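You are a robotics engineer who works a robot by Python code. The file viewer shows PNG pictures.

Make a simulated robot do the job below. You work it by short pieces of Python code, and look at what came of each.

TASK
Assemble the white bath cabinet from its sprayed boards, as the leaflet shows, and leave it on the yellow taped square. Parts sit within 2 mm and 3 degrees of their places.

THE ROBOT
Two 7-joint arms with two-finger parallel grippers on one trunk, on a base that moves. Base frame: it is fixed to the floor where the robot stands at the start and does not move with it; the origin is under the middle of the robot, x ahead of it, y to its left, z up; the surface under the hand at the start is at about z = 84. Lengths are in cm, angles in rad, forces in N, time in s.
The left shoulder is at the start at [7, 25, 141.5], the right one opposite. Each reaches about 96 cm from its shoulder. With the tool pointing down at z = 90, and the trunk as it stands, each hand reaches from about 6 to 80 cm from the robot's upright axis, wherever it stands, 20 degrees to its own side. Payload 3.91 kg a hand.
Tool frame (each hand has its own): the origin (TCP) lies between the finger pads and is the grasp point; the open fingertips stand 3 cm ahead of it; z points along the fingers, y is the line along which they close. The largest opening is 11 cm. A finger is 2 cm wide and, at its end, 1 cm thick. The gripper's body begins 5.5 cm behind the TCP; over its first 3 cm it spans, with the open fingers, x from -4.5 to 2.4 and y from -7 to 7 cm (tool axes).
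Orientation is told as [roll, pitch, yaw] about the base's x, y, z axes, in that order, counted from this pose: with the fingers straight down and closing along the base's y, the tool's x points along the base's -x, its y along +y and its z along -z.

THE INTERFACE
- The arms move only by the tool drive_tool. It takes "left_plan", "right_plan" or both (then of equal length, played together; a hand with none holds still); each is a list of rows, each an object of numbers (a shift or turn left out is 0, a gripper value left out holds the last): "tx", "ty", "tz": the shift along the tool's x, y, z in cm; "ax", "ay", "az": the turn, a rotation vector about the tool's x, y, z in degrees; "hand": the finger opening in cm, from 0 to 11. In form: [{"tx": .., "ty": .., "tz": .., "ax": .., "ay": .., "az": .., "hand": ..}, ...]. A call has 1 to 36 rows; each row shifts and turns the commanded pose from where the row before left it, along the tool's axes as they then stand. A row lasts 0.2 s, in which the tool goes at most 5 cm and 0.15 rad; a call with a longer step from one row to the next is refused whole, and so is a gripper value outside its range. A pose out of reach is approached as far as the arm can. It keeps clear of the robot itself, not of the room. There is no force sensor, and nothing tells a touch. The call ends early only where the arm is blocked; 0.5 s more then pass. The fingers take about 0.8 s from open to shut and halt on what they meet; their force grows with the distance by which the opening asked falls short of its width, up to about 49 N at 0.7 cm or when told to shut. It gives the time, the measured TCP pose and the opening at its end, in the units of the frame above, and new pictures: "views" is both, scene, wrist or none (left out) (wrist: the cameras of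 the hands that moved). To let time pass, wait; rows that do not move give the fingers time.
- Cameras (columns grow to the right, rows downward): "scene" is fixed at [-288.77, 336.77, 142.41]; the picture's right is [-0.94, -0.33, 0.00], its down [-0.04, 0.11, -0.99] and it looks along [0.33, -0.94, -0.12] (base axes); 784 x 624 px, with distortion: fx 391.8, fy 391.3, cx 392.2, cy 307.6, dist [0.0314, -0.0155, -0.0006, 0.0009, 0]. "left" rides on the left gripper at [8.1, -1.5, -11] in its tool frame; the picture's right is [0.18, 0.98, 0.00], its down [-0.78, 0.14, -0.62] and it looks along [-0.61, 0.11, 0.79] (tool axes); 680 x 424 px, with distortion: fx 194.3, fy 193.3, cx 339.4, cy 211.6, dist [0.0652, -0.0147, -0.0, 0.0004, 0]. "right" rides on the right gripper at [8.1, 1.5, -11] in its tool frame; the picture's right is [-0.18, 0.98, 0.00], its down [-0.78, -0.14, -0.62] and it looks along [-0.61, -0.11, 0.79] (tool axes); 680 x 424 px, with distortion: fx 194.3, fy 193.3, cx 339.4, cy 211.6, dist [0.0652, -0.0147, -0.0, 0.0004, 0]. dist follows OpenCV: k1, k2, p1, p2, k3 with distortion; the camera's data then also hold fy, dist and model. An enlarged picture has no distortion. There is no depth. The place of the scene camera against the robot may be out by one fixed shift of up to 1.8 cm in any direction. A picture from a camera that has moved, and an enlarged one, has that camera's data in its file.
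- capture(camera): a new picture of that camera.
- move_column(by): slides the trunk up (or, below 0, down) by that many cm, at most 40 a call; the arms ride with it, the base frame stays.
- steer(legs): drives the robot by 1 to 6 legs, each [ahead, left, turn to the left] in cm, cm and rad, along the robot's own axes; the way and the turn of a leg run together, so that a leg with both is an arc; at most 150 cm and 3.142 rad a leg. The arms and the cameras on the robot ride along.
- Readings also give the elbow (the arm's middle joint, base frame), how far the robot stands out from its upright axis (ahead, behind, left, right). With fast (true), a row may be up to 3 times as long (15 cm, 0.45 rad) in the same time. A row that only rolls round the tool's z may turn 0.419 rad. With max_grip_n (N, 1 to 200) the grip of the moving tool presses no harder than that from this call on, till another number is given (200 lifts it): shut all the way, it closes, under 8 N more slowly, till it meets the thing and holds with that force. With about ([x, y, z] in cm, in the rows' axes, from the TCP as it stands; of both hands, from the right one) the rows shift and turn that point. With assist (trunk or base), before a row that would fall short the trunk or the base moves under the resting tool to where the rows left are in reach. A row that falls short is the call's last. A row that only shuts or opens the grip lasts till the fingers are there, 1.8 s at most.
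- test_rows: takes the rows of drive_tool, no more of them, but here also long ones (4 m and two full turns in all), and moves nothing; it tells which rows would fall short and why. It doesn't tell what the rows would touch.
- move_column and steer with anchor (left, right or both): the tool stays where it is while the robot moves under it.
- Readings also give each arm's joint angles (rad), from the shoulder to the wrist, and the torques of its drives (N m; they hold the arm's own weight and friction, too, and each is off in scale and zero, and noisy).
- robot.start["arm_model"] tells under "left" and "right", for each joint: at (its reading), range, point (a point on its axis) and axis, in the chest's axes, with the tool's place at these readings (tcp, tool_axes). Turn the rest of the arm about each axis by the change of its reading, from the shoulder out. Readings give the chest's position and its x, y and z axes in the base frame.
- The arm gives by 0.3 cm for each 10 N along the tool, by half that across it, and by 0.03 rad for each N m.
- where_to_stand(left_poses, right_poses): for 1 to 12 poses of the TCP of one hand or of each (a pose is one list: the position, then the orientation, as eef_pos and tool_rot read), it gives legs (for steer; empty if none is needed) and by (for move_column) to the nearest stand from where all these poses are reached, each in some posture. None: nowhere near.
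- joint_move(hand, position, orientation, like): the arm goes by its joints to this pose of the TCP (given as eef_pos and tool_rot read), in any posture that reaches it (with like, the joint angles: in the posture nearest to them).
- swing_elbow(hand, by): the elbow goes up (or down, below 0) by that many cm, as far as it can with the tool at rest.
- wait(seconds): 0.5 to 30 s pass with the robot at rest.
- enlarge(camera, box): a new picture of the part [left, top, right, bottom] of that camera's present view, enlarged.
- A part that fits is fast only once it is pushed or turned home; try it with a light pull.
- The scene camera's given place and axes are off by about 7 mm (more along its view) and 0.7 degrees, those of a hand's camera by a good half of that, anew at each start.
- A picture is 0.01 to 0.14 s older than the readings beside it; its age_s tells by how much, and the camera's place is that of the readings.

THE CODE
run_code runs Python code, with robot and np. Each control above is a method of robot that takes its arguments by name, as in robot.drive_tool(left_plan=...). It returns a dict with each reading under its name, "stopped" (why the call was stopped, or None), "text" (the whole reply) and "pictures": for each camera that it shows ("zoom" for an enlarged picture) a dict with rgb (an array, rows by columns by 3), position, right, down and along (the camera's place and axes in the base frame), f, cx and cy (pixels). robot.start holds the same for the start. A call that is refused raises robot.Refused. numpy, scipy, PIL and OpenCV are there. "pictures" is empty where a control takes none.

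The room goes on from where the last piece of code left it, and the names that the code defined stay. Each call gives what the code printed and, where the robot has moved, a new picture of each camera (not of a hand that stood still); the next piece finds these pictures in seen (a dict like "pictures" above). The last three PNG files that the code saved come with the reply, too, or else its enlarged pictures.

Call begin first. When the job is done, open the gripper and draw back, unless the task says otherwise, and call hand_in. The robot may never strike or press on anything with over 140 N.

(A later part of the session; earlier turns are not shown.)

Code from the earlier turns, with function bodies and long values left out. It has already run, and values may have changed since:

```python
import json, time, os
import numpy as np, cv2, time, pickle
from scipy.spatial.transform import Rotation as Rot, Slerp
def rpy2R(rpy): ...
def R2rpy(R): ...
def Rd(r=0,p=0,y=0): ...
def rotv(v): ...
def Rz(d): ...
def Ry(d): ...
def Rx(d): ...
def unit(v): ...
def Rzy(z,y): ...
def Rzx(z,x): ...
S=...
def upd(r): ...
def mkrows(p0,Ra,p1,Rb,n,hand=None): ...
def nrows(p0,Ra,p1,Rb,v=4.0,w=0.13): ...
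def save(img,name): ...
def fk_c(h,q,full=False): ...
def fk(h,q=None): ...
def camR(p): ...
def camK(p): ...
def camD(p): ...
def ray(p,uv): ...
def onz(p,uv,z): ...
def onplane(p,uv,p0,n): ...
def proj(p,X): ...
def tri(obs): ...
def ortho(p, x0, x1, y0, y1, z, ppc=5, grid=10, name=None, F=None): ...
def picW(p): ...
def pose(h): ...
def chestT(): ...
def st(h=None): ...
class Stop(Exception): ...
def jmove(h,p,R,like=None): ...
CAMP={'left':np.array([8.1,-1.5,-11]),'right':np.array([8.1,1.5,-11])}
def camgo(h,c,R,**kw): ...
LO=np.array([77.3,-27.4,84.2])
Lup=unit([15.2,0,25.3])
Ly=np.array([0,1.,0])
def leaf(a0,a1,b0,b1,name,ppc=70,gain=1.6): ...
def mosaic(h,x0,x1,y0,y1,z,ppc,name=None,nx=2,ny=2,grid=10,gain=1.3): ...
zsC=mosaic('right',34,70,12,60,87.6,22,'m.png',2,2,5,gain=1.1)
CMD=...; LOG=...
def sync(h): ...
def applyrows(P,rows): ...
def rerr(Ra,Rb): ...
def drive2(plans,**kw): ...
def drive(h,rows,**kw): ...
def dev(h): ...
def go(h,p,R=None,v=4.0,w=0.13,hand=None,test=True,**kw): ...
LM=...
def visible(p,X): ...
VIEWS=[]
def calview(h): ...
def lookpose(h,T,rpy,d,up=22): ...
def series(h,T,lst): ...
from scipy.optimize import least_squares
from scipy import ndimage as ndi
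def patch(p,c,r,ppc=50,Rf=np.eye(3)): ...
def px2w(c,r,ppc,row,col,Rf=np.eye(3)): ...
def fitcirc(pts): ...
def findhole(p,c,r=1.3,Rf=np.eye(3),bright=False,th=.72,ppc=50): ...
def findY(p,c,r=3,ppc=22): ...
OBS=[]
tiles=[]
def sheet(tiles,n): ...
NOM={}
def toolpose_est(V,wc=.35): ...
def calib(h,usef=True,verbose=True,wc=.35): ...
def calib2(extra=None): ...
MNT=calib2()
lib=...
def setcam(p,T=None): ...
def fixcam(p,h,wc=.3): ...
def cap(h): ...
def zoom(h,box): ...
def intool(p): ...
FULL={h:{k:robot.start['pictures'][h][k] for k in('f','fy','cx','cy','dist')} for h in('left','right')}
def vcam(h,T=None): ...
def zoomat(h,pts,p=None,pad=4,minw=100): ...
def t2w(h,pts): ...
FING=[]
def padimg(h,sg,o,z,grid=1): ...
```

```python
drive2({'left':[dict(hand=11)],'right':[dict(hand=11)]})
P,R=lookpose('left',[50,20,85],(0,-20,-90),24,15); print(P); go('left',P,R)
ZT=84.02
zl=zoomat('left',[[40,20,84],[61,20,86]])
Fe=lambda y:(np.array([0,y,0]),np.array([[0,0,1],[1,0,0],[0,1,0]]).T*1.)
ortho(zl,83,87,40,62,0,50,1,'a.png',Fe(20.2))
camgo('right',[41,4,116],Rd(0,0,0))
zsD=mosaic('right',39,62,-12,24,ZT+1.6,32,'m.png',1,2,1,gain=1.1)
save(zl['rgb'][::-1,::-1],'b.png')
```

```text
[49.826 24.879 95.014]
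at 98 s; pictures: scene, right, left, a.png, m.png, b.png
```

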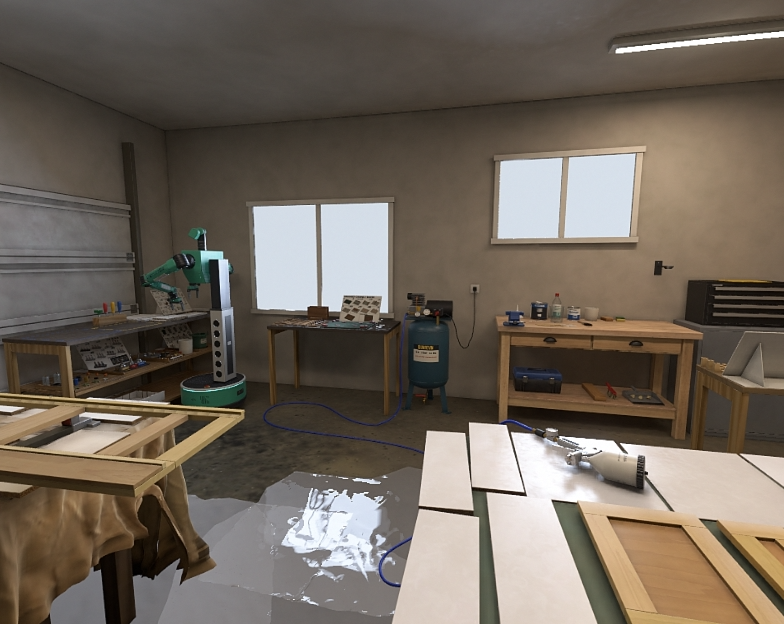

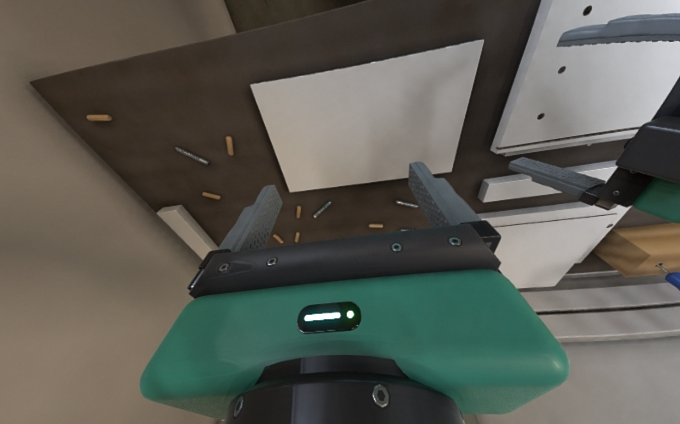

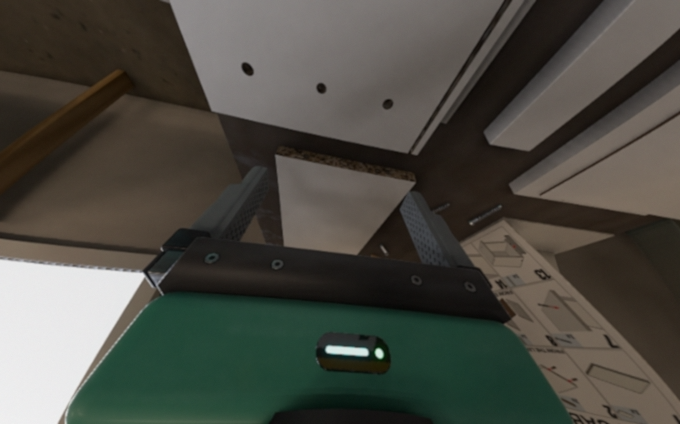

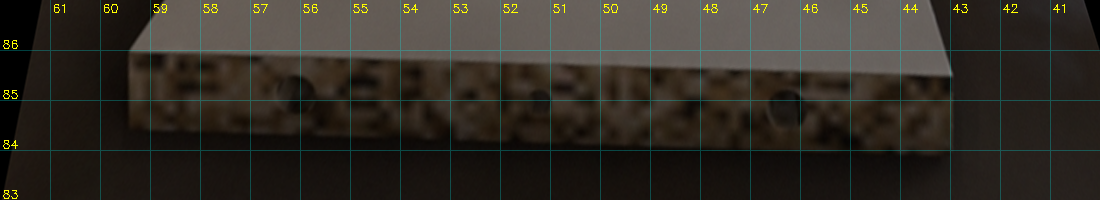

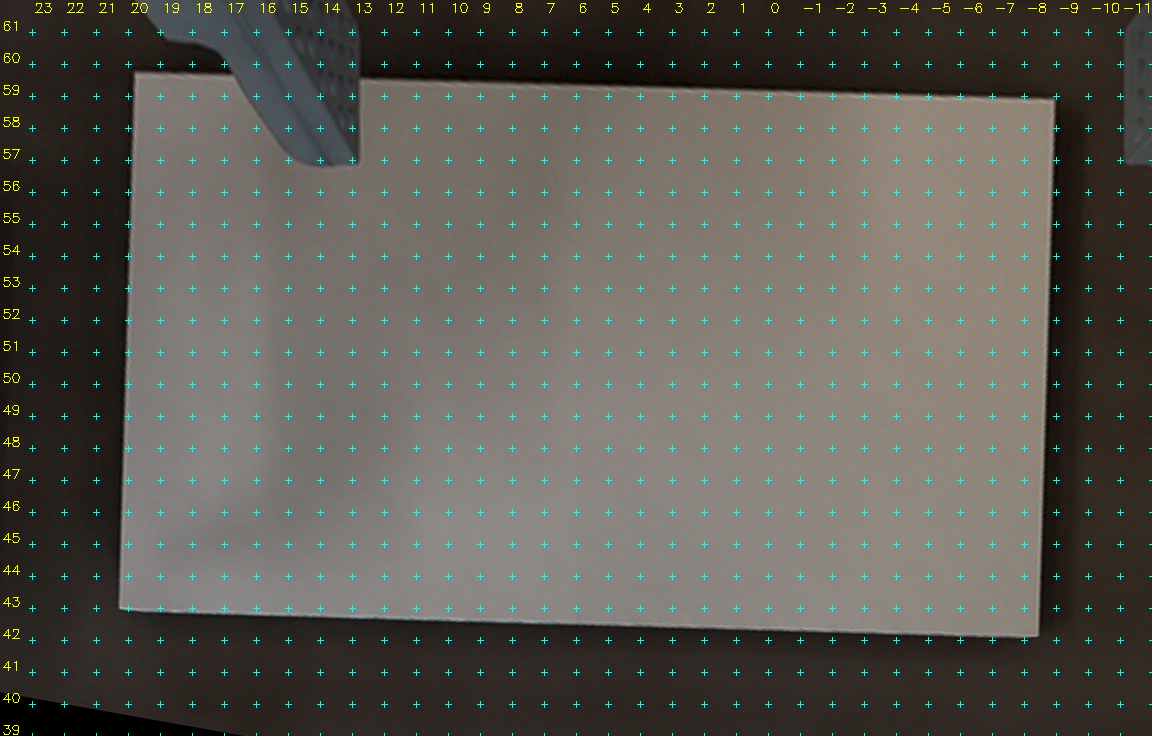

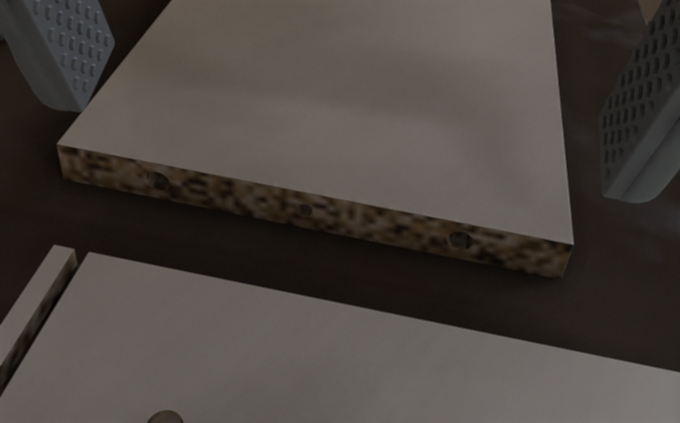

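```python
lib = r'''
from scipy.optimize import least_squares
from scipy import ndimage as ndi
import itertools
I3=np.eye(3)
def tf(T,X): return np.array(X,float)@T[1].T+T[0]
def tinv(T): return (-T[1].T@T[0],T[1].T)
def tmul(A,B): return (A[0]+A[1]@B[0],A[1]@B[1])
def rays_hit(o,P,T,lo,hi):
    Ti=tinv(T); a=tf(Ti,o); d=tf(Ti,P)-a; d=np.where(abs(d)<1e-9,1e-9,d)
    t1=(np.array(lo)-a)/d; t2=(np.array(hi)-a)/d
    tn=np.minimum(t1,t2).max(1); tx=np.maximum(t1,t2).min(1)
    return (tn<tx)&(tx>0)&(tn<1-.03/np.linalg.norm(d,axis=1))
def gripboxes(T,op,own=True):
    o=op/2; B=[]
    for s in(1,-1):
        B.append((T,[-1.15,min(s*(o-.1),s*(o+1.15)),-1],[1.15,max(s*(o-.1),s*(o+1.15)),3.15]))
        B.append((T,[-1.3,min(s*(o-.1),s*(o+1.7)),-6],[1.3,max(s*(o-.1),s*(o+1.7)),1.2]))
    B.append((T,[-4.5,-7.2,-11],[2.6,7.2,-5.2]))
    if not own: B+=[(T,[-5,-5,-22],[5,5,-9]),(T,[5.5,-4,-14],[10.5,4,-8.5])]
    return B
def boxedges(lo,hi,step=.35,trim=.25):
    # -> points, tangents, normal A, normal B
    lo=np.array(lo,float);hi=np.array(hi,float);P=[];Tn=[];A=[];B=[]
    for k in range(3):
        i,j=[a for a in range(3) if a!=k]; L=hi[k]-lo[k]
        if L<.6: continue
        for si in(0,1):
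            for sj in(0,1):
                for s in np.arange(lo[k]+trim,hi[k]-trim+1e-6,step if L>3 else .2):
                    p=np.zeros(3);p[k]=s;p[i]=(lo,hi)[si][i];p[j]=(lo,hi)[sj][j]
                    P.append(p);Tn.append(I3[k]);A.append(I3[i]*(2*si-1));B.append(I3[j]*(2*sj-1))
    return [np.array(a) for a in(P,Tn,A,B)]
def circedges(c,n,r,m=20):
    n=unit(n); u=unit(np.cross(n,I3[np.argmin(abs(n))])); v=np.cross(n,u); a=np.arange(m)*2*np.pi/m
    return [np.array(c)+r*(np.outer(np.cos(a),u)+np.outer(np.sin(a),v)),-np.outer(np.sin(a),u)+np.outer(np.cos(a),v),np.tile(n,(m,1)),np.tile(n,(m,1))]
def mkmodel(boxes,circs=()):
    E=[boxedges(*b) for b in boxes]+[circedges(*c) for c in circs]
    M=dict(boxes=list(boxes),circs=list(circs)); M['P'],M['Tn'],M['A'],M['B']=[np.vstack([e[i] for e in E]) for i in range(4)]
    M['id']=np.concatenate([np.full(len(e[0]),i) for i,e in enumerate(E)])
    keep=np.ones(len(M['P']),bool)
    for i,(lo,hi) in enumerate(boxes):     # drop seams that lie on another box
        ins=((M['P']>np.array(lo)-.02)&(M['P']<np.array(hi)+.02)).all(1)&(M['id']!=i)&(M['id']<len(boxes)); keep&=~ins
    for k in('P','Tn','A','B','id'): M[k]=M[k][keep]
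    return M
def vismask(p,M,T,occ=()):
    W=tf(T,M['P']); d=p['position']-W; d/=np.linalg.norm(d,axis=1)[:,None]
    a=((M['A']@T[1].T)*d).sum(1); b=((M['B']@T[1].T)*d).sum(1)
    m=(a>.1)|(b>.1); m&=~((a>-.01)&(a<.1)|(b>-.01)&(b<.1))|(np.minimum(a,b)<.03)&(np.maximum(a,b)>.1)
    uv=proj(p,W); H,Wd=p['rgb'].shape[:2]; m&=(uv[:,0]>4)&(uv[:,0]<Wd-5)&(uv[:,1]>4)&(uv[:,1]<H-5)
    O=list(occ)+[(T,np.array(lo)+.02,np.array(hi)-.02) for lo,hi in M['boxes']]
    if 'T' in p: O+=gripboxes(p['T'],p['op'])
    if 'other' in p: O+=gripboxes(*p['other'],own=False)
    for o in O: m&=~rays_hit(p['position'],W,*o)
    return m
def edgesearch(p,W,Tn,rng):
    uv=proj(p,W).reshape(-1,2); t=proj(p,W+Tn*.05).reshape(-1,2)-uv; t/=np.linalg.norm(t,axis=1)[:,None]+1e-9; n=np.c_[-t[:,1],t[:,0]]
    sc=p['f']/((W-p['position'])@p['along']); w=np.clip(rng*sc,2,60); K=int(np.ceil(w.max()*2))+4; s=np.arange(-K,K+1)*.5
    if 'g' not in p: p['g']=np.sqrt(p['rgb'].astype(np.float32)+4)
    prof=0
    for k in(-3,-1.5,0,1.5,3):
        xy=(uv[:,None]+n[:,None]*s[None,:,None]+t[:,None]*k).astype(np.float32)
        prof=prof+cv2.remap(p['g'],xy[...,0],xy[...,1],cv2.INTER_LINEAR,borderMode=cv2.BORDER_REPLICATE)**2/5
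    g=ndi.gaussian_filter1d(prof,2,axis=1,order=1); g=np.sqrt((g**2).mean(2))*2
    sco=np.minimum(g,12+.15*g)*np.exp(-.5*(s[None]/w[:,None]/.9)**2)*(abs(s)[None]<=w[:,None])
    pk=np.zeros_like(g,bool); pk[:,1:-1]=(g[:,1:-1]>=g[:,:-2])&(g[:,1:-1]>=g[:,2:]); sco*=pk
    i=np.clip(sco.argmax(1),1,len(s)-2); r=np.arange(len(i)); a,b,c=g[r,i-1],g[r,i],g[r,i+1]
    off=s[i]+.25*np.clip((a-c)/(a-2*b+c-1e-9),-1,1); ok=(sco[r,i]>0)&(b>1.0)
    return uv+n*off[:,None],n,ok,np.clip(b/6,.25,1)
def fit(pics,M,T0,rngs=(.7,.35,.15,.08),sp=(1,1,1),sr=(5,5,5),occ=(),shape=None,d0=(),sd=.3,verbose=True,prior=None,only=None):
    # sp, sr: prior sigmas (cm, deg; world axes). shape(d)->points for size fitting
    ctr=M['P'].mean(0); keys=[]; gi=[]
    for p in pics:
        k=(p['h'],)+tuple(np.round(p['T'][0],2))
        if k not in keys: keys.append(k)
        gi.append(keys.index(k))
    ng=len(keys) if len(keys)>1 else 0; nd=len(d0); x=np.zeros(6+nd+6*ng); c0=tf(T0,ctr)
    def getT(x):
        R=rotv(x[3:6])@T0[1]; return (c0+x[:3]-R@ctr,R)
    def getW(x,j,m):
        P=M['P'] if not nd else shape(np.array(d0)+x[6:6+nd]); W=tf(getT(x),P[m])
        if ng:
            e=x[6+nd+6*gi[j]:12+nd+6*gi[j]]; o=pics[j]['T'][0]; W=(W-o)@rotv(e[3:]).T+o+e[:3]
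        return W
    sig=np.r_[sp,np.radians(sr),np.ones(nd)*sd,np.tile([.045]*3+[.0009]*3,ng)]
    for rng in rngs:
        D=[];T=getT(x)
        for j,p in enumerate(pics):
            m=vismask(p,M,T,occ)
            if only is not None: m&=only(M)
            m=np.where(m)[0]
            if len(m)<3: continue
            q,n,ok,w=edgesearch(p,getW(x,j,m),M['Tn'][m]@T[1].T,rng)
            sc=p['f']/((getW(x,j,m)-p['position'])@p['along']); s=np.maximum(.35,.006*sc)+rng*sc*.08
            if ok.sum(): D.append((j,m[ok],q[ok],n[ok],w[ok],s[ok],sc[ok]))
        if not D: print('nothing visible'); return T0
        def raw(x): return [((proj(pics[j],getW(x,j,m)).reshape(-1,2)-q)*n).sum(1) for j,m,q,n,w,s,sc in D]
        def f(x):
            r=[np.sign(e)*np.sqrt(np.log1p((e/d[5])**2))*d[4]*.5 for e,d in zip(raw(x),D)]
            return np.concatenate(r+[x/sig])
        sol=least_squares(f,x,x_scale=np.minimum(sig,np.r_[[.1]*3,[.005]*3,np.ones(len(x)-6)]),max_nfev=25); x=sol.x
    T=getT(x); C=np.sqrt(np.diag(np.linalg.inv(sol.jac.T@sol.jac)))
    e=np.concatenate([a/d[6] for a,d in zip(raw(x),D)])
    fit.last=dict(x=x,sd=C,med=np.median(abs(e)),n=len(e),d=np.array(d0)+x[6:6+nd],inl=(abs(e)<.04).mean(),D=D)
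    if verbose: print('fit shift',x[:3].round(2),'rot',np.degrees(x[3:6]).round(2),'sd',C[:3].round(3),np.degrees(C[3:6]).round(2),'n',len(e),'med %.3f inl %.2f'%(fit.last['med'],fit.last['inl']),('dims '+str(fit.last['d'])+' '+str(C[6:6+nd])) if nd else '')
    return T
def overlay(p,items,gain=1.3,occ=(),s=1,flip=False):
    im=np.clip(p['rgb']*gain,0,255).astype(np.uint8)
    if s!=1: im=cv2.resize(im,None,fx=s,fy=s,interpolation=cv2.INTER_CUBIC)
    im=np.ascontiguousarray(im)
    for it,col in zip(items,itertools.cycle([(255,0,0),(0,255,0),(0,200,255),(255,0,255)])):
        if isinstance(it,tuple): M,T=it; uv=proj(p,tf(T,M['P']))[vismask(p,M,T,occ)]
        else: uv=proj(p,it).reshape(-1,2)
        for u in uv:
            u=(u+.5)*s-.5
            if abs(u).max()<5000: cv2.circle(im,(int(u[0]*16),int(u[1]*16)),14,col,-1,cv2.LINE_AA,4)
    return im[::-1,::-1] if flip else im
def scaleshape(M,lo,hi):
    lo=np.array(lo,float);hi=np.array(hi,float)
    return lambda d: lo+(M['P']-lo)*np.array(d)/(hi-lo)
def Tstr(T): return str(T[0].round(2))+' '+str(np.degrees(Rot.from_matrix(T[1]).as_euler('xyz')).round(2))
'''
open('lib8.py','w').write(lib); exec(lib)
Msh=mkmodel([([0,-14.4,3],[16.8,14.4,4.6])])
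T0=(np.array([42.5,5.9,ZT-3]),Rz(-1.7))
Tsh=fit(zsD+[zl],Msh,T0,sp=(1,1,.03),sr=(.02,.02,3),shape=scaleshape(Msh,*Msh['boxes'][0]),d0=(16.8,28.8,1.6)); print(Tstr(Tsh))
# upper side
Mls=mkmodel([([0,14.4,0],[18,16,24.4])])
Rs=Rz(-1.15)@Rx(-90); o=np.array([47.432,28.87,87.217])-Rs@np.array([8.4,14.4,3.8])
pics=[setcam(dict(z,T=toolpose_est(V),op=11)) for V in VIEWS[::2] for z in [V['p']]]
for z in zsC: z['op']=11; setcam(z,(z['tp'],z['tR']))
Tls=fit(pics+zsC,Mls,(o,Rs),rngs=(.4,.2,.1,.08),sp=(1,1,.03),sr=(.02,.02,3),shape=scaleshape(Mls,*Mls['boxes'][0]),d0=(18,1.6,24.4)); print(Tstr(Tls))
print(tf(tinv(Tls),[[52.434,28.772,87.216],[47.432,28.87,87.217],[42.435,28.971,87.217]]))
save(np.hstack([overlay(zl,[(Msh,Tsh),(Mls,Tls)]),overlay(zsC[2],[(Mls,Tls)])]),'a.png')
```

```text
fit shift [ 0.06  0.03 -0.  ] rot [-0.    0.   -0.01] sd [0.044 0.051 0.027] [0.02 0.02 0.05] n 406 med 0.003 inl 1.00 dims [16.739 28.774  1.59 ] [0.039 0.043 0.012]
[42.56  5.93 81.02] [-0.    0.   -1.71]
fit shift [-0.14 -0.04 -0.01] rot [-0.01 -0.01  0.  ] sd [0.012 0.014 0.022] [0.02 0.02 0.02] n 3683 med 0.011 inl 0.87 dims [18.05   1.615 24.423] [0.017 0.016 0.023]
[ 38.81  25.21 101.61] [-90.01  -0.01  -1.15]
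[[13.543 14.395  3.841]
 [ 8.54  14.393  3.839]
 [ 3.542 14.392  3.84 ]]
at 98 s; pictures: a.png
```

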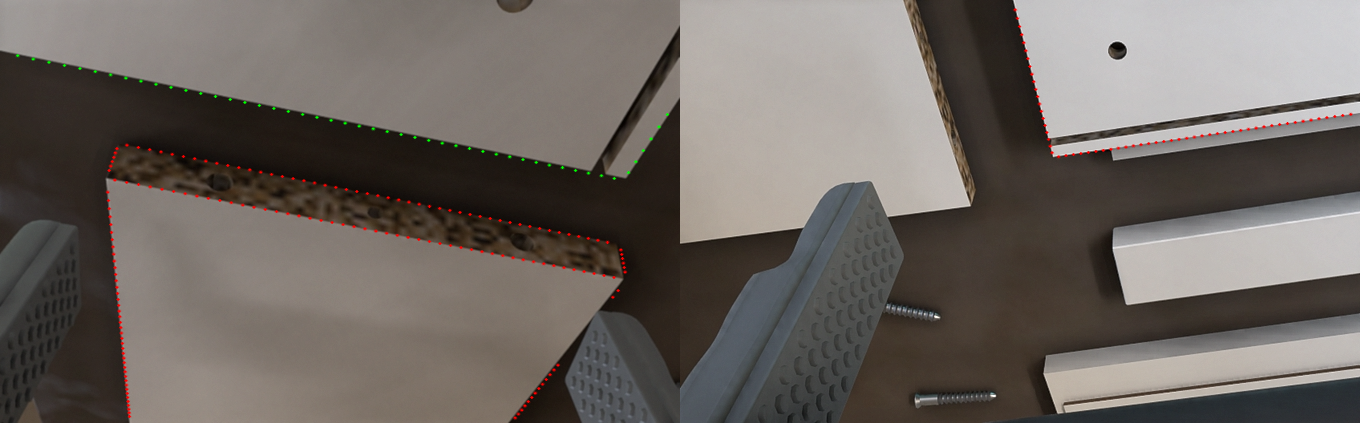

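```python
lib = r'''
def face(p,T,o,up,left,a0,a1,b0,b1,ppc=50,grid=1,gain=None):
    up=np.array(up,float);left=np.array(left,float); F=(tf(T,o),T[1]@np.c_[up,left,np.cross(up,left)])
    q=dict(p)
    if gain is None:
        im=ortho(p,a0,a1,b0,b1,0,10,0,None,F); gain=min(4,215/max(20,np.percentile(im,97)))
    q['rgb']=np.clip(p['rgb']*float(gain),0,255).astype(np.uint8)
    return ortho(q,a0,a1,b0,b1,0,ppc,grid,None,F)
def vs(ims):
    w=max(i.shape[1] for i in ims); return np.vstack([np.pad(i,((0,3),(0,w-i.shape[1]),(0,0))) for i in ims])
def hs(ims):
    h=max(i.shape[0] for i in ims); return np.hstack([np.pad(i,((0,h-i.shape[0]),(0,3),(0,0))) for i in ims])
'''
open('lib9.py','w').write(lib); exec(lib)
T1=fit([zl],Msh,Tsh,rngs=(.2,.1,.06),sp=(.1,.1,.1),sr=(.1,.1,.1))
i1=face(zl,T1,[0,14.4,3.8],[0,0,1],[1,0,0],-1.2,1.2,-.5,17.5,65)
P,R=lookpose('left',[48,51,86],(0,-35,-95),22,15); print(P); go('left',P,R)
z2=zoomat('left',tf(Tls,[[-.5,14.4,24.4],[18.5,14.4,24.4],[0,17.6,27],[20,17.6,27]]))
T2=fit([z2],Mls,Tls,rngs=(.3,.1,.06),sp=(.1,.1,.1),sr=(.1,.1,.1))
i2=face(z2,T2,[0,15.2,24.4],[0,-1,0],[1,0,0],-1.2,1.2,-.5,18.5,65)
i3=face(zsC[2],Tls,[0,14.4,4],[0,0,-1],[1,0,0],-1.2,1.2,12,18.5,100,.5)
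save(vs([i1,i2,i3]),'a.png')
```

```text
fit shift [-0.05 -0.08 -0.08] rot [-0.05  0.05 -0.01] sd [0.008 0.012 0.018] [0.08 0.06 0.05] n 162 med 0.003 inl 0.98 
[48.455 56.598 93.345]
fit shift [0.05 0.04 0.03] rot [-0.13 -0.05  0.04] sd [0.009 0.025 0.009] [0.07 0.05 0.06] n 181 med 0.005 inl 0.99
at 100 s; pictures: scene, left, a.png
```

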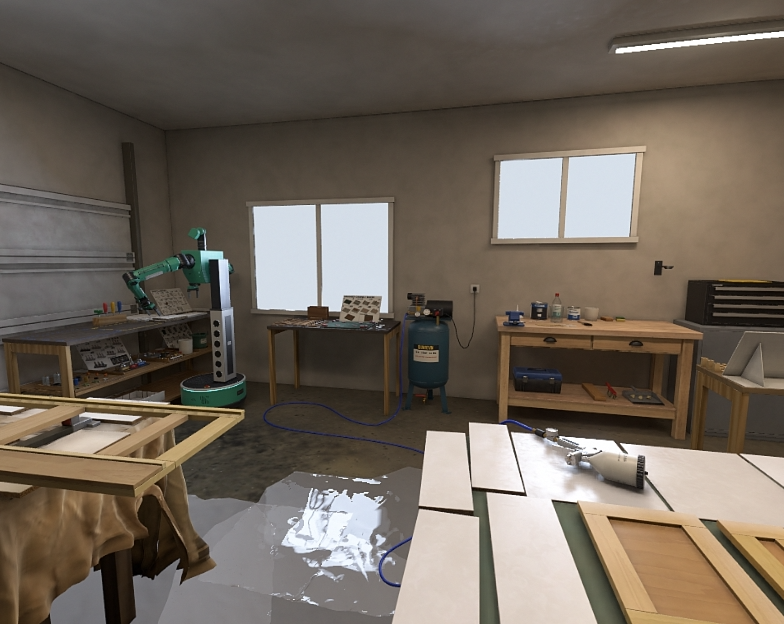

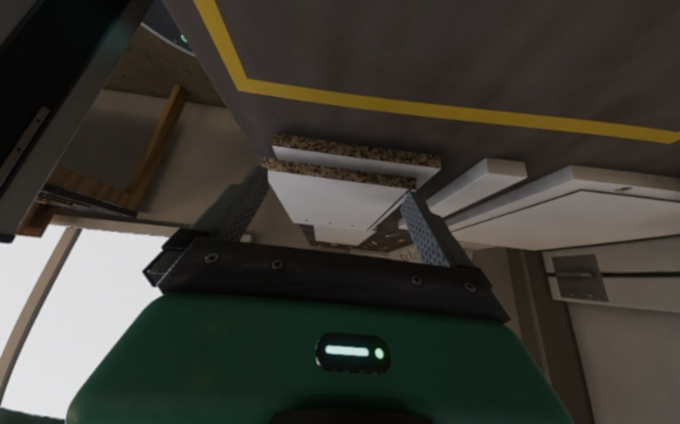

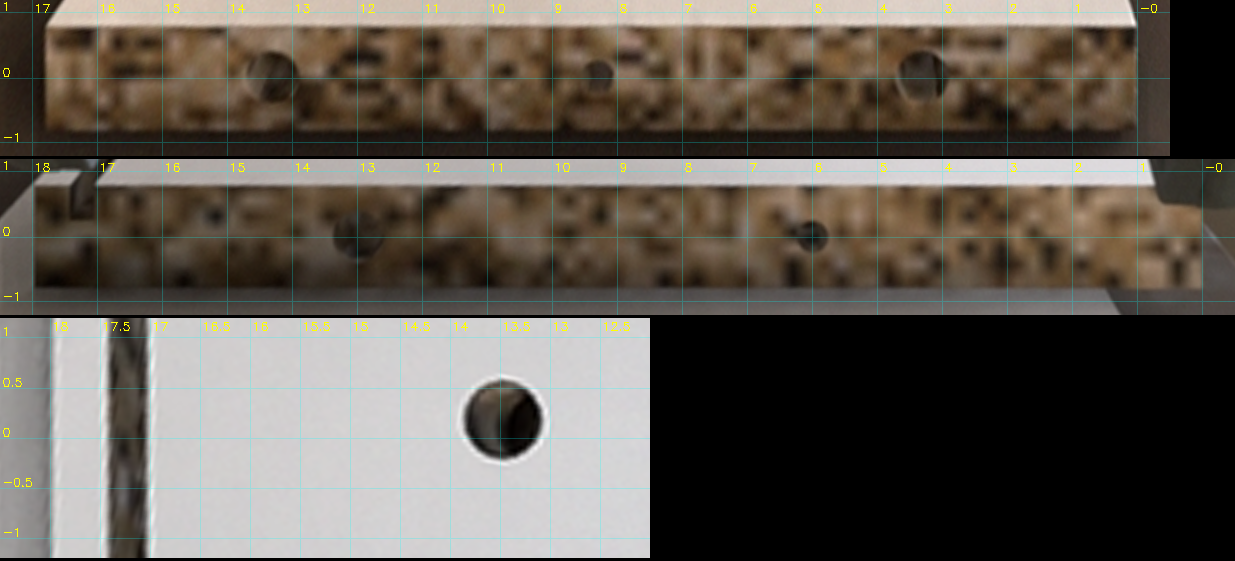

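```python
go('left',[50,75,108],Rd(0,0,-60))
go('right',[60,-5,112],Rd(0,-10,0))
P,R=lookpose('right',LO+Lup*12+Ly*3.5,(0,-42,-6),25,24); print(P); go('right',P,R)
i1=leaf(9.3,14,2.5,6.8,None or 'x.png',130)
P,R=lookpose('right',LO+Lup*4+Ly*31,(0,-30,-6),25,24); print(P); go('right',P+[-3,0,4],R); go('right',P,R)
i2=leaf(.6,5.3,28.2,32.5,'x.png',130)
save(hs([i1,i2]),'a.png'); os.remove('x.png')
```

```text
[ 76.188 -23.551 105.755]
[ 74.556   3.687 100.166]
at 110 s; pictures: scene, right, left, a.png
```

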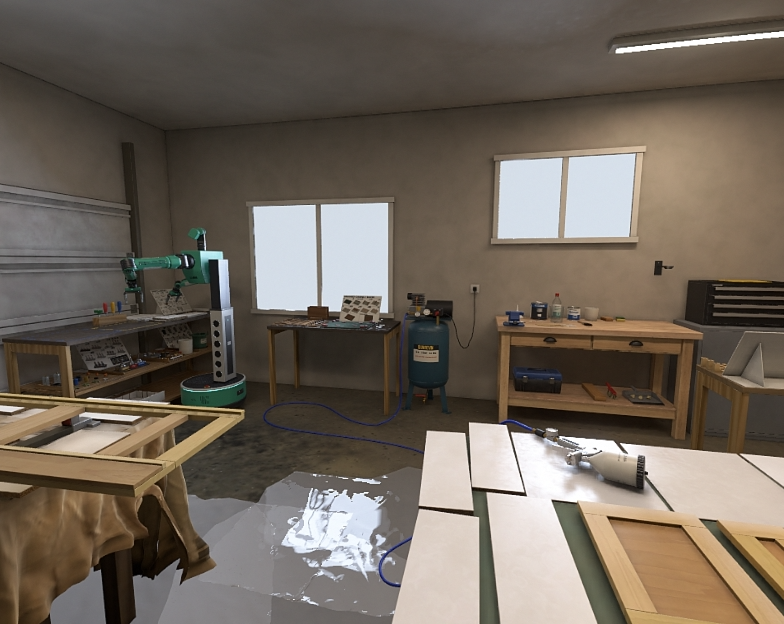

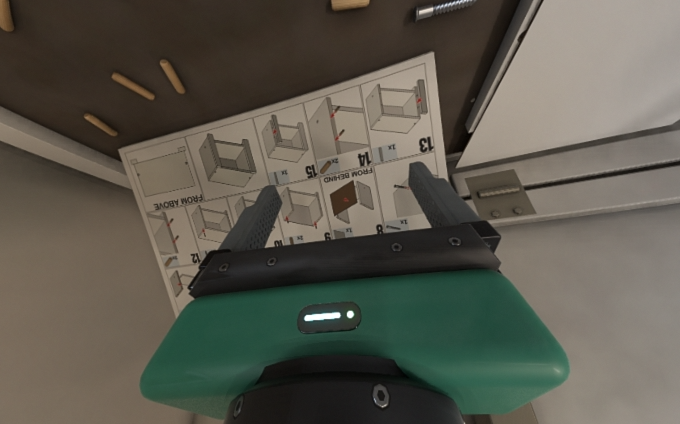

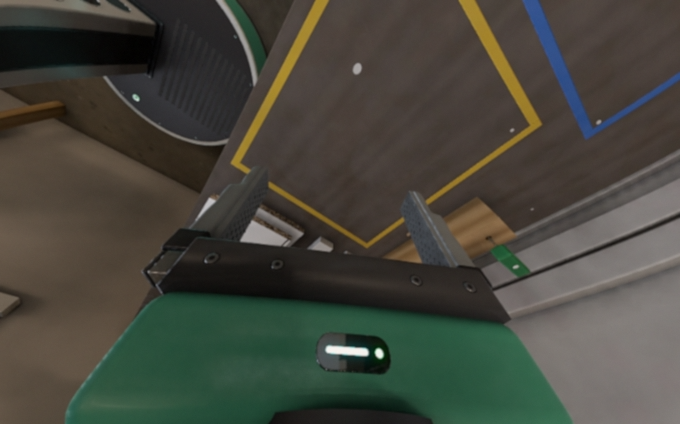

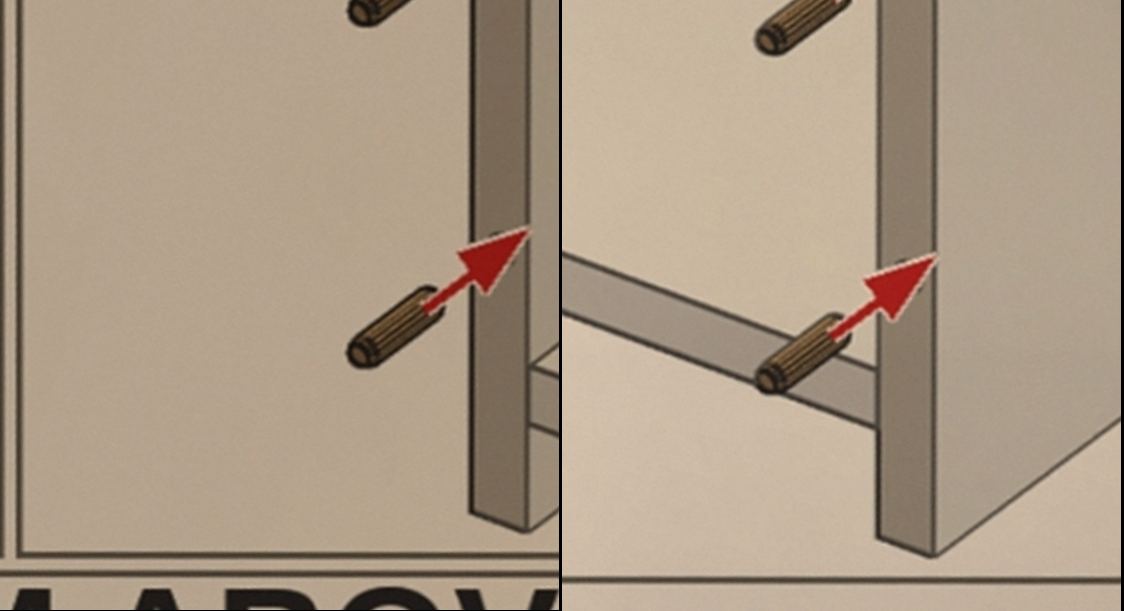

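```python
go('right',P+[-3,0,4],R)
P,R=lookpose('right',LO+Lup*11+Ly*2.5,(0,-42,-6),23,22); print(P); go('right',P,R)
i1=leaf(9.6,12.2,1.4,4,'x.png',330); os.remove('x.png')
save(i1,'a.png')
g=i1.astype(float).mean(2)
go('right',[66,-12,108],Rd(0,-10,0))
P,R=lookpose('right',[59,8,85],(0,-5,110),24,15); print(P); go('right',P+[0,0,4],R)
```

```text
[ 76.897 -24.629 103.108]
[59.562  5.948 95.935]
at 119 s; pictures: scene, right, a.png
```

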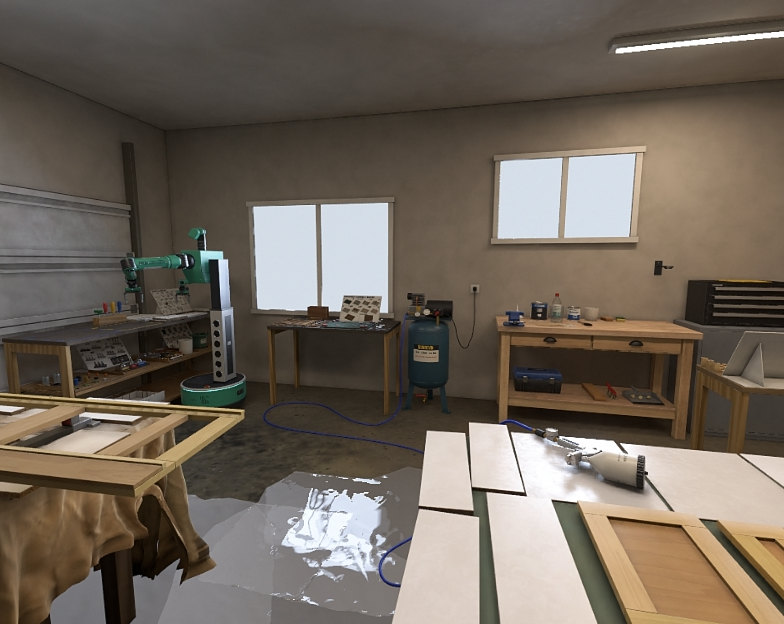

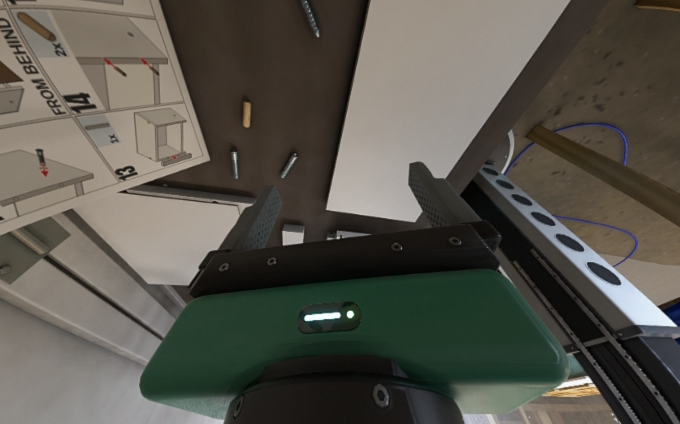

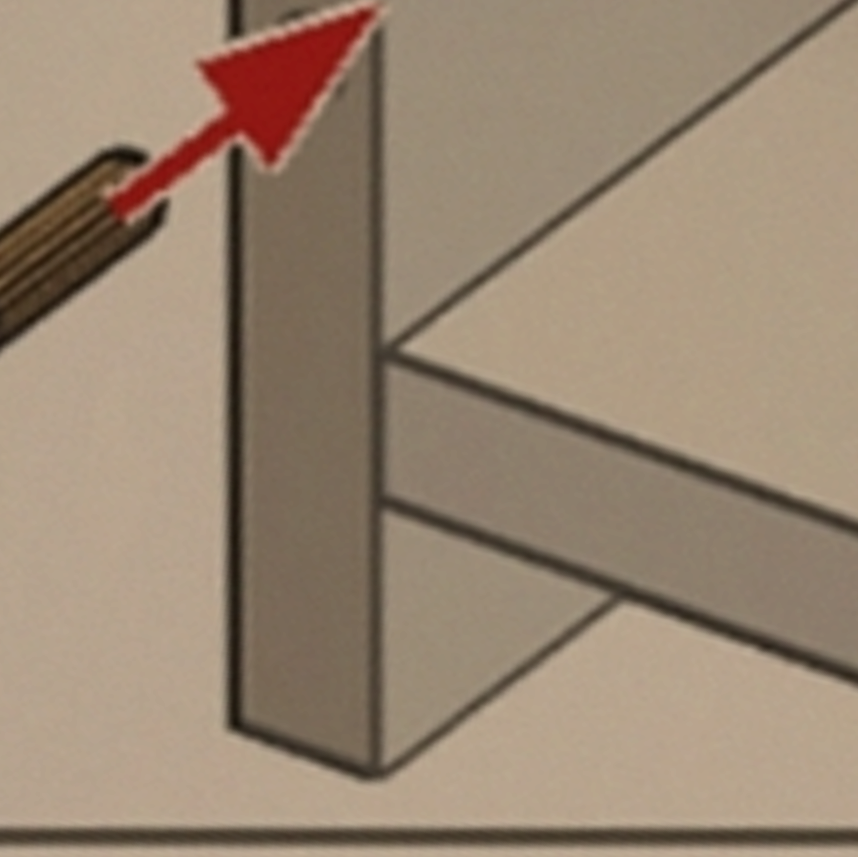

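```python
P,R=lookpose('right',[58,6,85],(25,0,90),24,20); print(P,np.degrees(R2rpy(R)))
R=Ry(25)@Rd(0,0,100); P=np.array([60.,2,97]); go('right',P,R)
z=zoomat('right',tf(Tsh,[[16.8,-10,3],[16.8,14.4,4.6]])); a1=overlay(z,[],2)
go('right',[55,-14,100],Rd(0,0,90))
P,R=lookpose('right',tf(Tsh,[8.4,-14.4,3.8]),(0,-20,90),23,15); print(P); go('right',P,R)
z=zoomat('right',tf(Tsh,[[-1,-14.4,3],[17.8,-14.4,4.6]]))
T1=fit([z],Msh,Tsh,rngs=(.3,.1,.06),sp=(.1,.1,.1),sr=(.1,.1,.1))
i1=face(z,T1,[0,-14.4,3.8],[0,0,1],[1,0,0],-1.2,1.2,-.5,17.5,65)
z2=zoomat('right',[[50,-23,84],[66,-4,84]]) 
save(vs([a1,i1]),'a.png')
```

```text
[63.151  6.774 95.636] [25.  0. 90.]
[ 50.429 -12.914  94.097]
fit shift [-0.12  0.07  0.02] rot [ 0.02 -0.   -0.01] sd [0.01  0.014 0.019] [0.09 0.07 0.06] n 139 med 0.002 inl 0.99
at 124 s; pictures: scene, right, a.png
```

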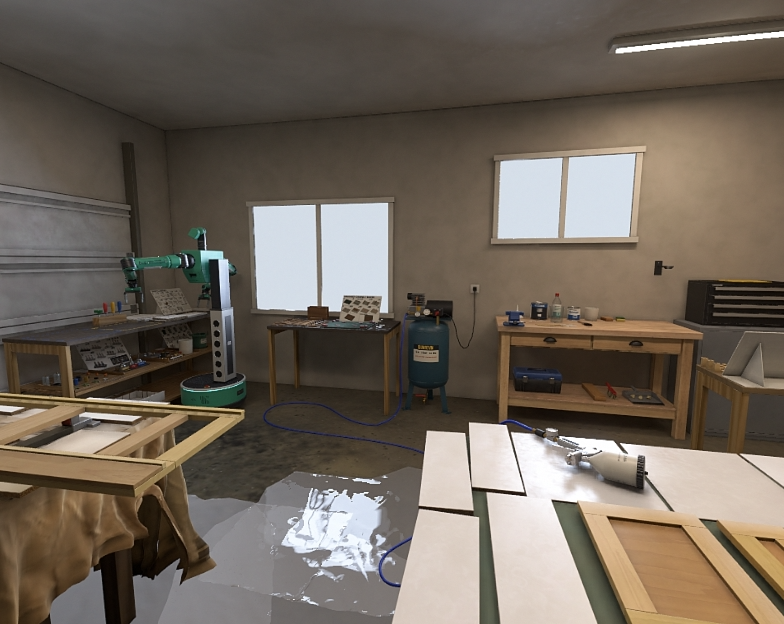

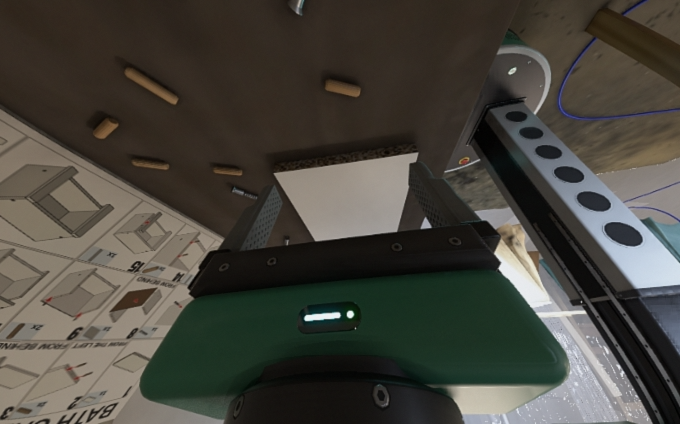

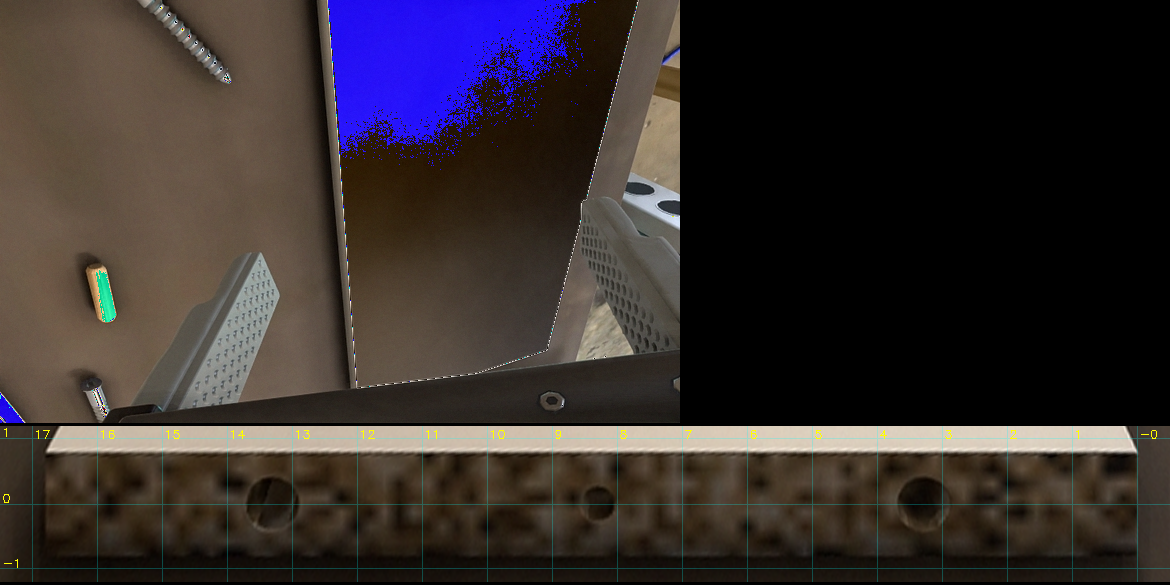

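```python
lib = r'''
_ov=overlay if '_ov' not in globals() else _ov
def overlay(p,items,gain=None,**k):
    if gain is None: gain=min(3,225/max(20,np.percentile(p['rgb'],98)))
    return _ov(p,items,float(gain),**k)
def recentre(h,n=25):
    L=[l for l in LOG if l['h']==h][-n:]
    r=np.median([rerr(l['meas'][1],l['cmd'][1]) for l in L],0); c=np.mean([l['cmd'][0] for l in L],0)
    d=np.median([l['meas'][0]-(c+rotv(r)@(l['cmd'][0]-c)) for l in L],0)
    f=lambda T:(c+d+rotv(r)@(T[0]-c),rotv(r)@T[1])
    CMD[h]=f(CMD[h])
    for l in LOG:
        if l['h']==h: l['cmd']=f(l['cmd'])
    print('recentre',h,d,np.degrees(r))
def nudge(h,d=(0,0,0),r=(0,0,0),v=1.,about=None,**kw):
    p,R=CMD[h]; Q=rotv(np.radians(r))
    if about is not None: p=np.array(about)+Q@(p-np.array(about))
    return go(h,p+np.array(d,float),Q@R,v=v,w=.06,test=False,**kw)
def settle(h,p,R,n=3,tol=.07,rtol=.2,g=.8,**kw):
    p=np.array(p,float); go(h,p,R,**kw)
    for i in range(n):
        P,RR=pose(h); e=p-P; er=np.degrees(rerr(R,RR))
        if abs(e).max()<tol and abs(er).max()<rtol: break
        nudge(h,e*g,er*g)
    P,RR=pose(h); return p-P,np.degrees(rerr(R,RR))
def grip(h,w,n=None):
    kw={} if n is None else dict(max_grip_n=n)
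    drive(h,[dict(hand=float(w))],**kw); drive(h,[dict(tx=0),dict(tx=0)]); return S[h+'_opening']
def blob(p,c,r=2.6,ppc=50,kind='dowel',Rf=I3):
    im=patch(p,c,r,ppc,Rf); f=cv2.GaussianBlur(im.astype(np.float32),(0,0),1)
    s=f[...,0]-f[...,2] if kind=='dowel' else f.mean(2)
    bg=np.median(s[im.sum(2)>0]); hi=np.percentile(s,98.5); m=s>bg+(hi-bg)*(.33 if kind=='dowel' else .12)
    m=ndi.binary_fill_holes(ndi.binary_closing(m,iterations=2 if kind=='dowel' else 6)); lab,n=ndi.label(m); best=None
    for i in range(1,n+1):
        mm=lab==i
        if mm.sum()/ppc**2<.8: continue
        d=np.linalg.norm(np.array(ndi.center_of_mass(mm))-r*ppc)
        if best is None or d<best[0]: best=(d,mm)
    if best is None: return None,im
    P=np.argwhere(best[1]).astype(float); c0=P.mean(0); u=np.linalg.svd(P-c0,full_matrices=False)[2]
    for it in range(3):
        a=(P-c0)@u[0]; b=(P-c0)@u[1]; L=a.max()-a.min(); mid=(a.max()+a.min())/2; ss=np.linspace(-.3,.3,13)*L+mid
        lo=np.array([b[abs(a-t)<1].min() for t in ss]); hi=np.array([b[abs(a-t)<1].max() for t in ss])
        k=np.polyfit(ss,(lo+hi)/2,1); c0=c0+u[0]*mid+u[1]*np.polyval(k,mid); u0=unit(u[0]+k[0]*u[1]); u=np.array([u0,[-u0[1],u0[0]]])
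    im=np.clip(im*1.5,0,255).astype(np.uint8); e=[c0+u[0]*L/2,c0-u[0]*L/2]
    cv2.line(im,(int(e[0][1]),int(e[0][0])),(int(e[1][1]),int(e[1][0])),(255,0,0),1)
    return dict(c=px2w(c,r,ppc,*c0,Rf),a=Rf@np.array([-u[0][0],-u[0][1],0]),L=L/ppc,D=np.median(hi-lo)/ppc),im
def ang(a): return np.degrees(np.arctan2(a[1],a[0]))
'''
open('lib10.py','w').write(lib); exec(lib)
recentre('right',45); recentre('left',20)
go('right',[55,-14,102],Rd(0,0,60))
go('right',[56,-16,101],Rd(0,0,0))
DW={1:(49.5,-15.5),2:(58,-24),3:(64.3,-18.3),4:(64.7,-9),5:(71.8,-11.5),6:(71.5,-16),7:(71.4,6.8),8:(73,-24.5),9:(43,-31),10:(78.5,67)}
DP={};tiles=[]
for k in(1,2,3,4):
    c=[*DW[k],ZT+.4]; z=zoomat('right',[c]); b,im=blob(z,c); tiles.append(im)
    if b: DP[k]=b; print(k,b['c'],round(ang(b['a']),1),round(b['L'],2),round(b['D'],2))
save(hs(tiles),'a.png')
```

```text
recentre right [ 0.176 -0.06   0.137] [-0.057  0.     0.071]
recentre left [ 0.147  0.028 -0.002] [-0.     0.248  0.024]
1 [ 49.363 -16.003  84.42 ] 156.9 3.03 0.76
2 [ 57.807 -24.499  84.42 ] -119.0 3.06 0.85
3 [ 64.149 -18.711  84.42 ] 121.3 3.21 0.83
4 [64.6   -9.221 84.42 ] 158.8 3.22 0.77
at 127 s; pictures: scene, right, a.png
```

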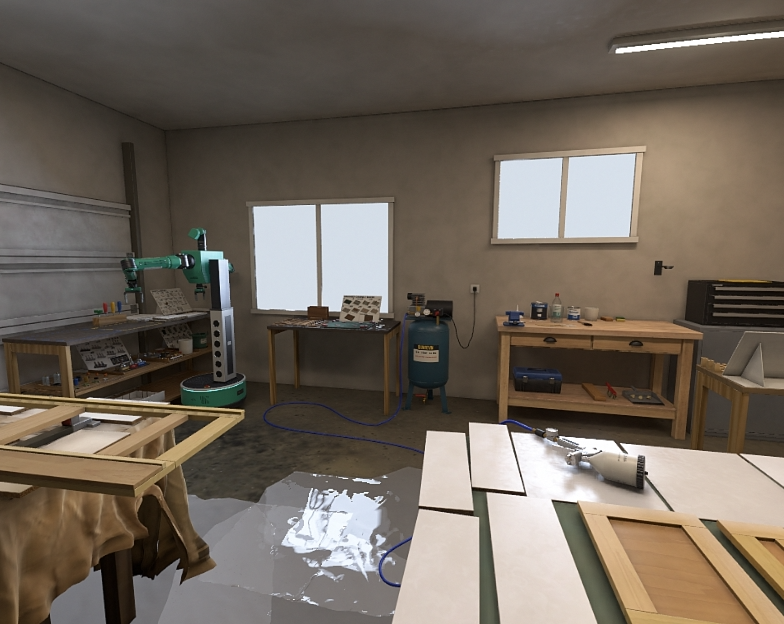

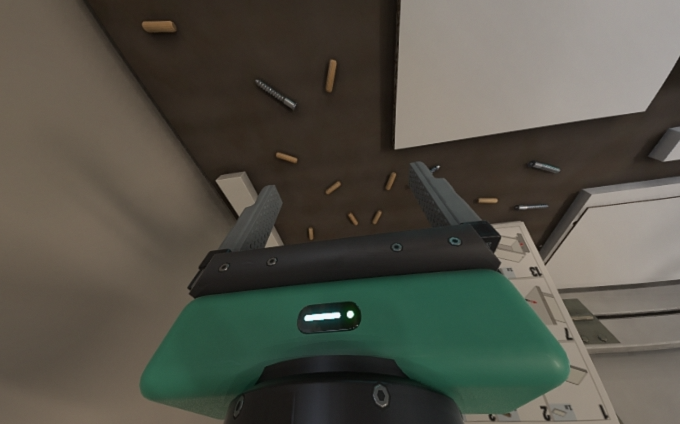

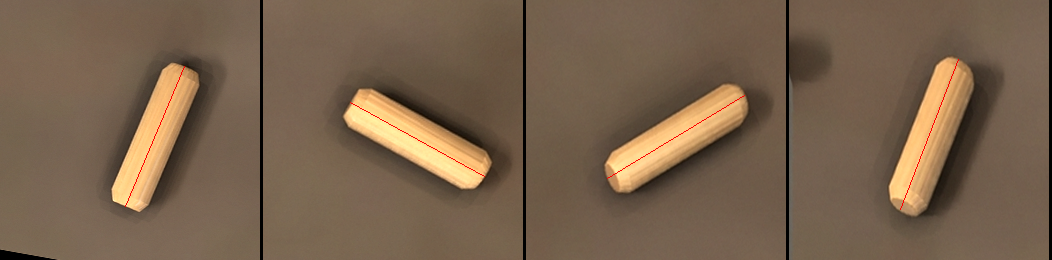

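```python
lib = r'''
def pickdowel(h,c,a,xo=1.3,op=2.6,zc=.08,force=30,zt=None,hover=4):
    zt=ZT if zt is None else zt
    a=unit([a[0],a[1],0]); c=np.array([c[0],c[1],zt+.4]); R=Rzx([0,0,-1],a)
    go(h,c-a*xo+[0,0,2.6+hover],R,hand=op)
    go(h,c-a*xo+[0,0,2.6+1.3],R)
    z=zoomat(h,[c]); b,im=blob(z,c,r=2.3); c=b['c']; a=b['a']*np.sign(b['a']@a); R=Rzx([0,0,-1],a)
    c=c+a*.02
    tgt=c-a*xo; tgt[2]=zt+3+zc
    settle(h,tgt+[0,0,.5],R,n=2,v=1.5); d=CMD[h][0]-pose(h)[0]; nudge(h,tgt-pose(h)[0],v=.4)
    z=zoomat(h,[c]); b2,im2=blob(z,c,r=2.3); P,RR=pose(h)
    print('dowel',b['c'],round(ang(a),1),'L %.2f D %.2f'%(b['L'],b['D']),'| in tool',RR.T@(b2['c']-P),RR.T@b2['a'],'z',P[2].round(2))
    o=grip(h,0,force); print('opening',o)
    pickdowel.ct=RR.T@(b2['c']-P); pickdowel.im=hs([im,im2])
    nudge(h,[0,0,1.5],v=.7)
    return o
def cylpts(c,a,r,L,p,ch=.22,n=14):
    a=unit(a); d=c-p['position']; d=d-a*(d@a); D=np.linalg.norm(d); d/=D; s=np.cross(a,d); out=[]
    for sg in(1,-1):
        off=-d*r*r/D+sg*s*r*np.sqrt(1-(r/D)**2)
        out.append(c+off+np.outer(np.linspace(-L/2+ch,L/2-ch,n),a))
    for sg in(1,-1): out.append(circedges(c+sg*a*L/2,a,r-.14,12)[0])
    return np.vstack(out)
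'''
open('lib11.py','w').write(lib); exec(lib)
pickdowel('right',DP[1]['c'],DP[1]['a'])
z=zoomat('right',t2w('right',[[1.5,0,2.5]])); zt_=intool(z); ct=pickdowel.ct.copy(); ct[1]=0
save(vs([pickdowel.im,overlay(zt_,[cylpts(ct,[1,0,0],.39,3,zt_)],s=1.5)]),'a.png')
```

```text
dowel [ 49.376 -16.     84.42 ] 157.5 L 3.20 D 0.77 | in tool [1.209 0.085 2.721] [1.    0.002 0.001] z 87.14
opening 0.61
at 135 s; pictures: scene, right, a.png
```

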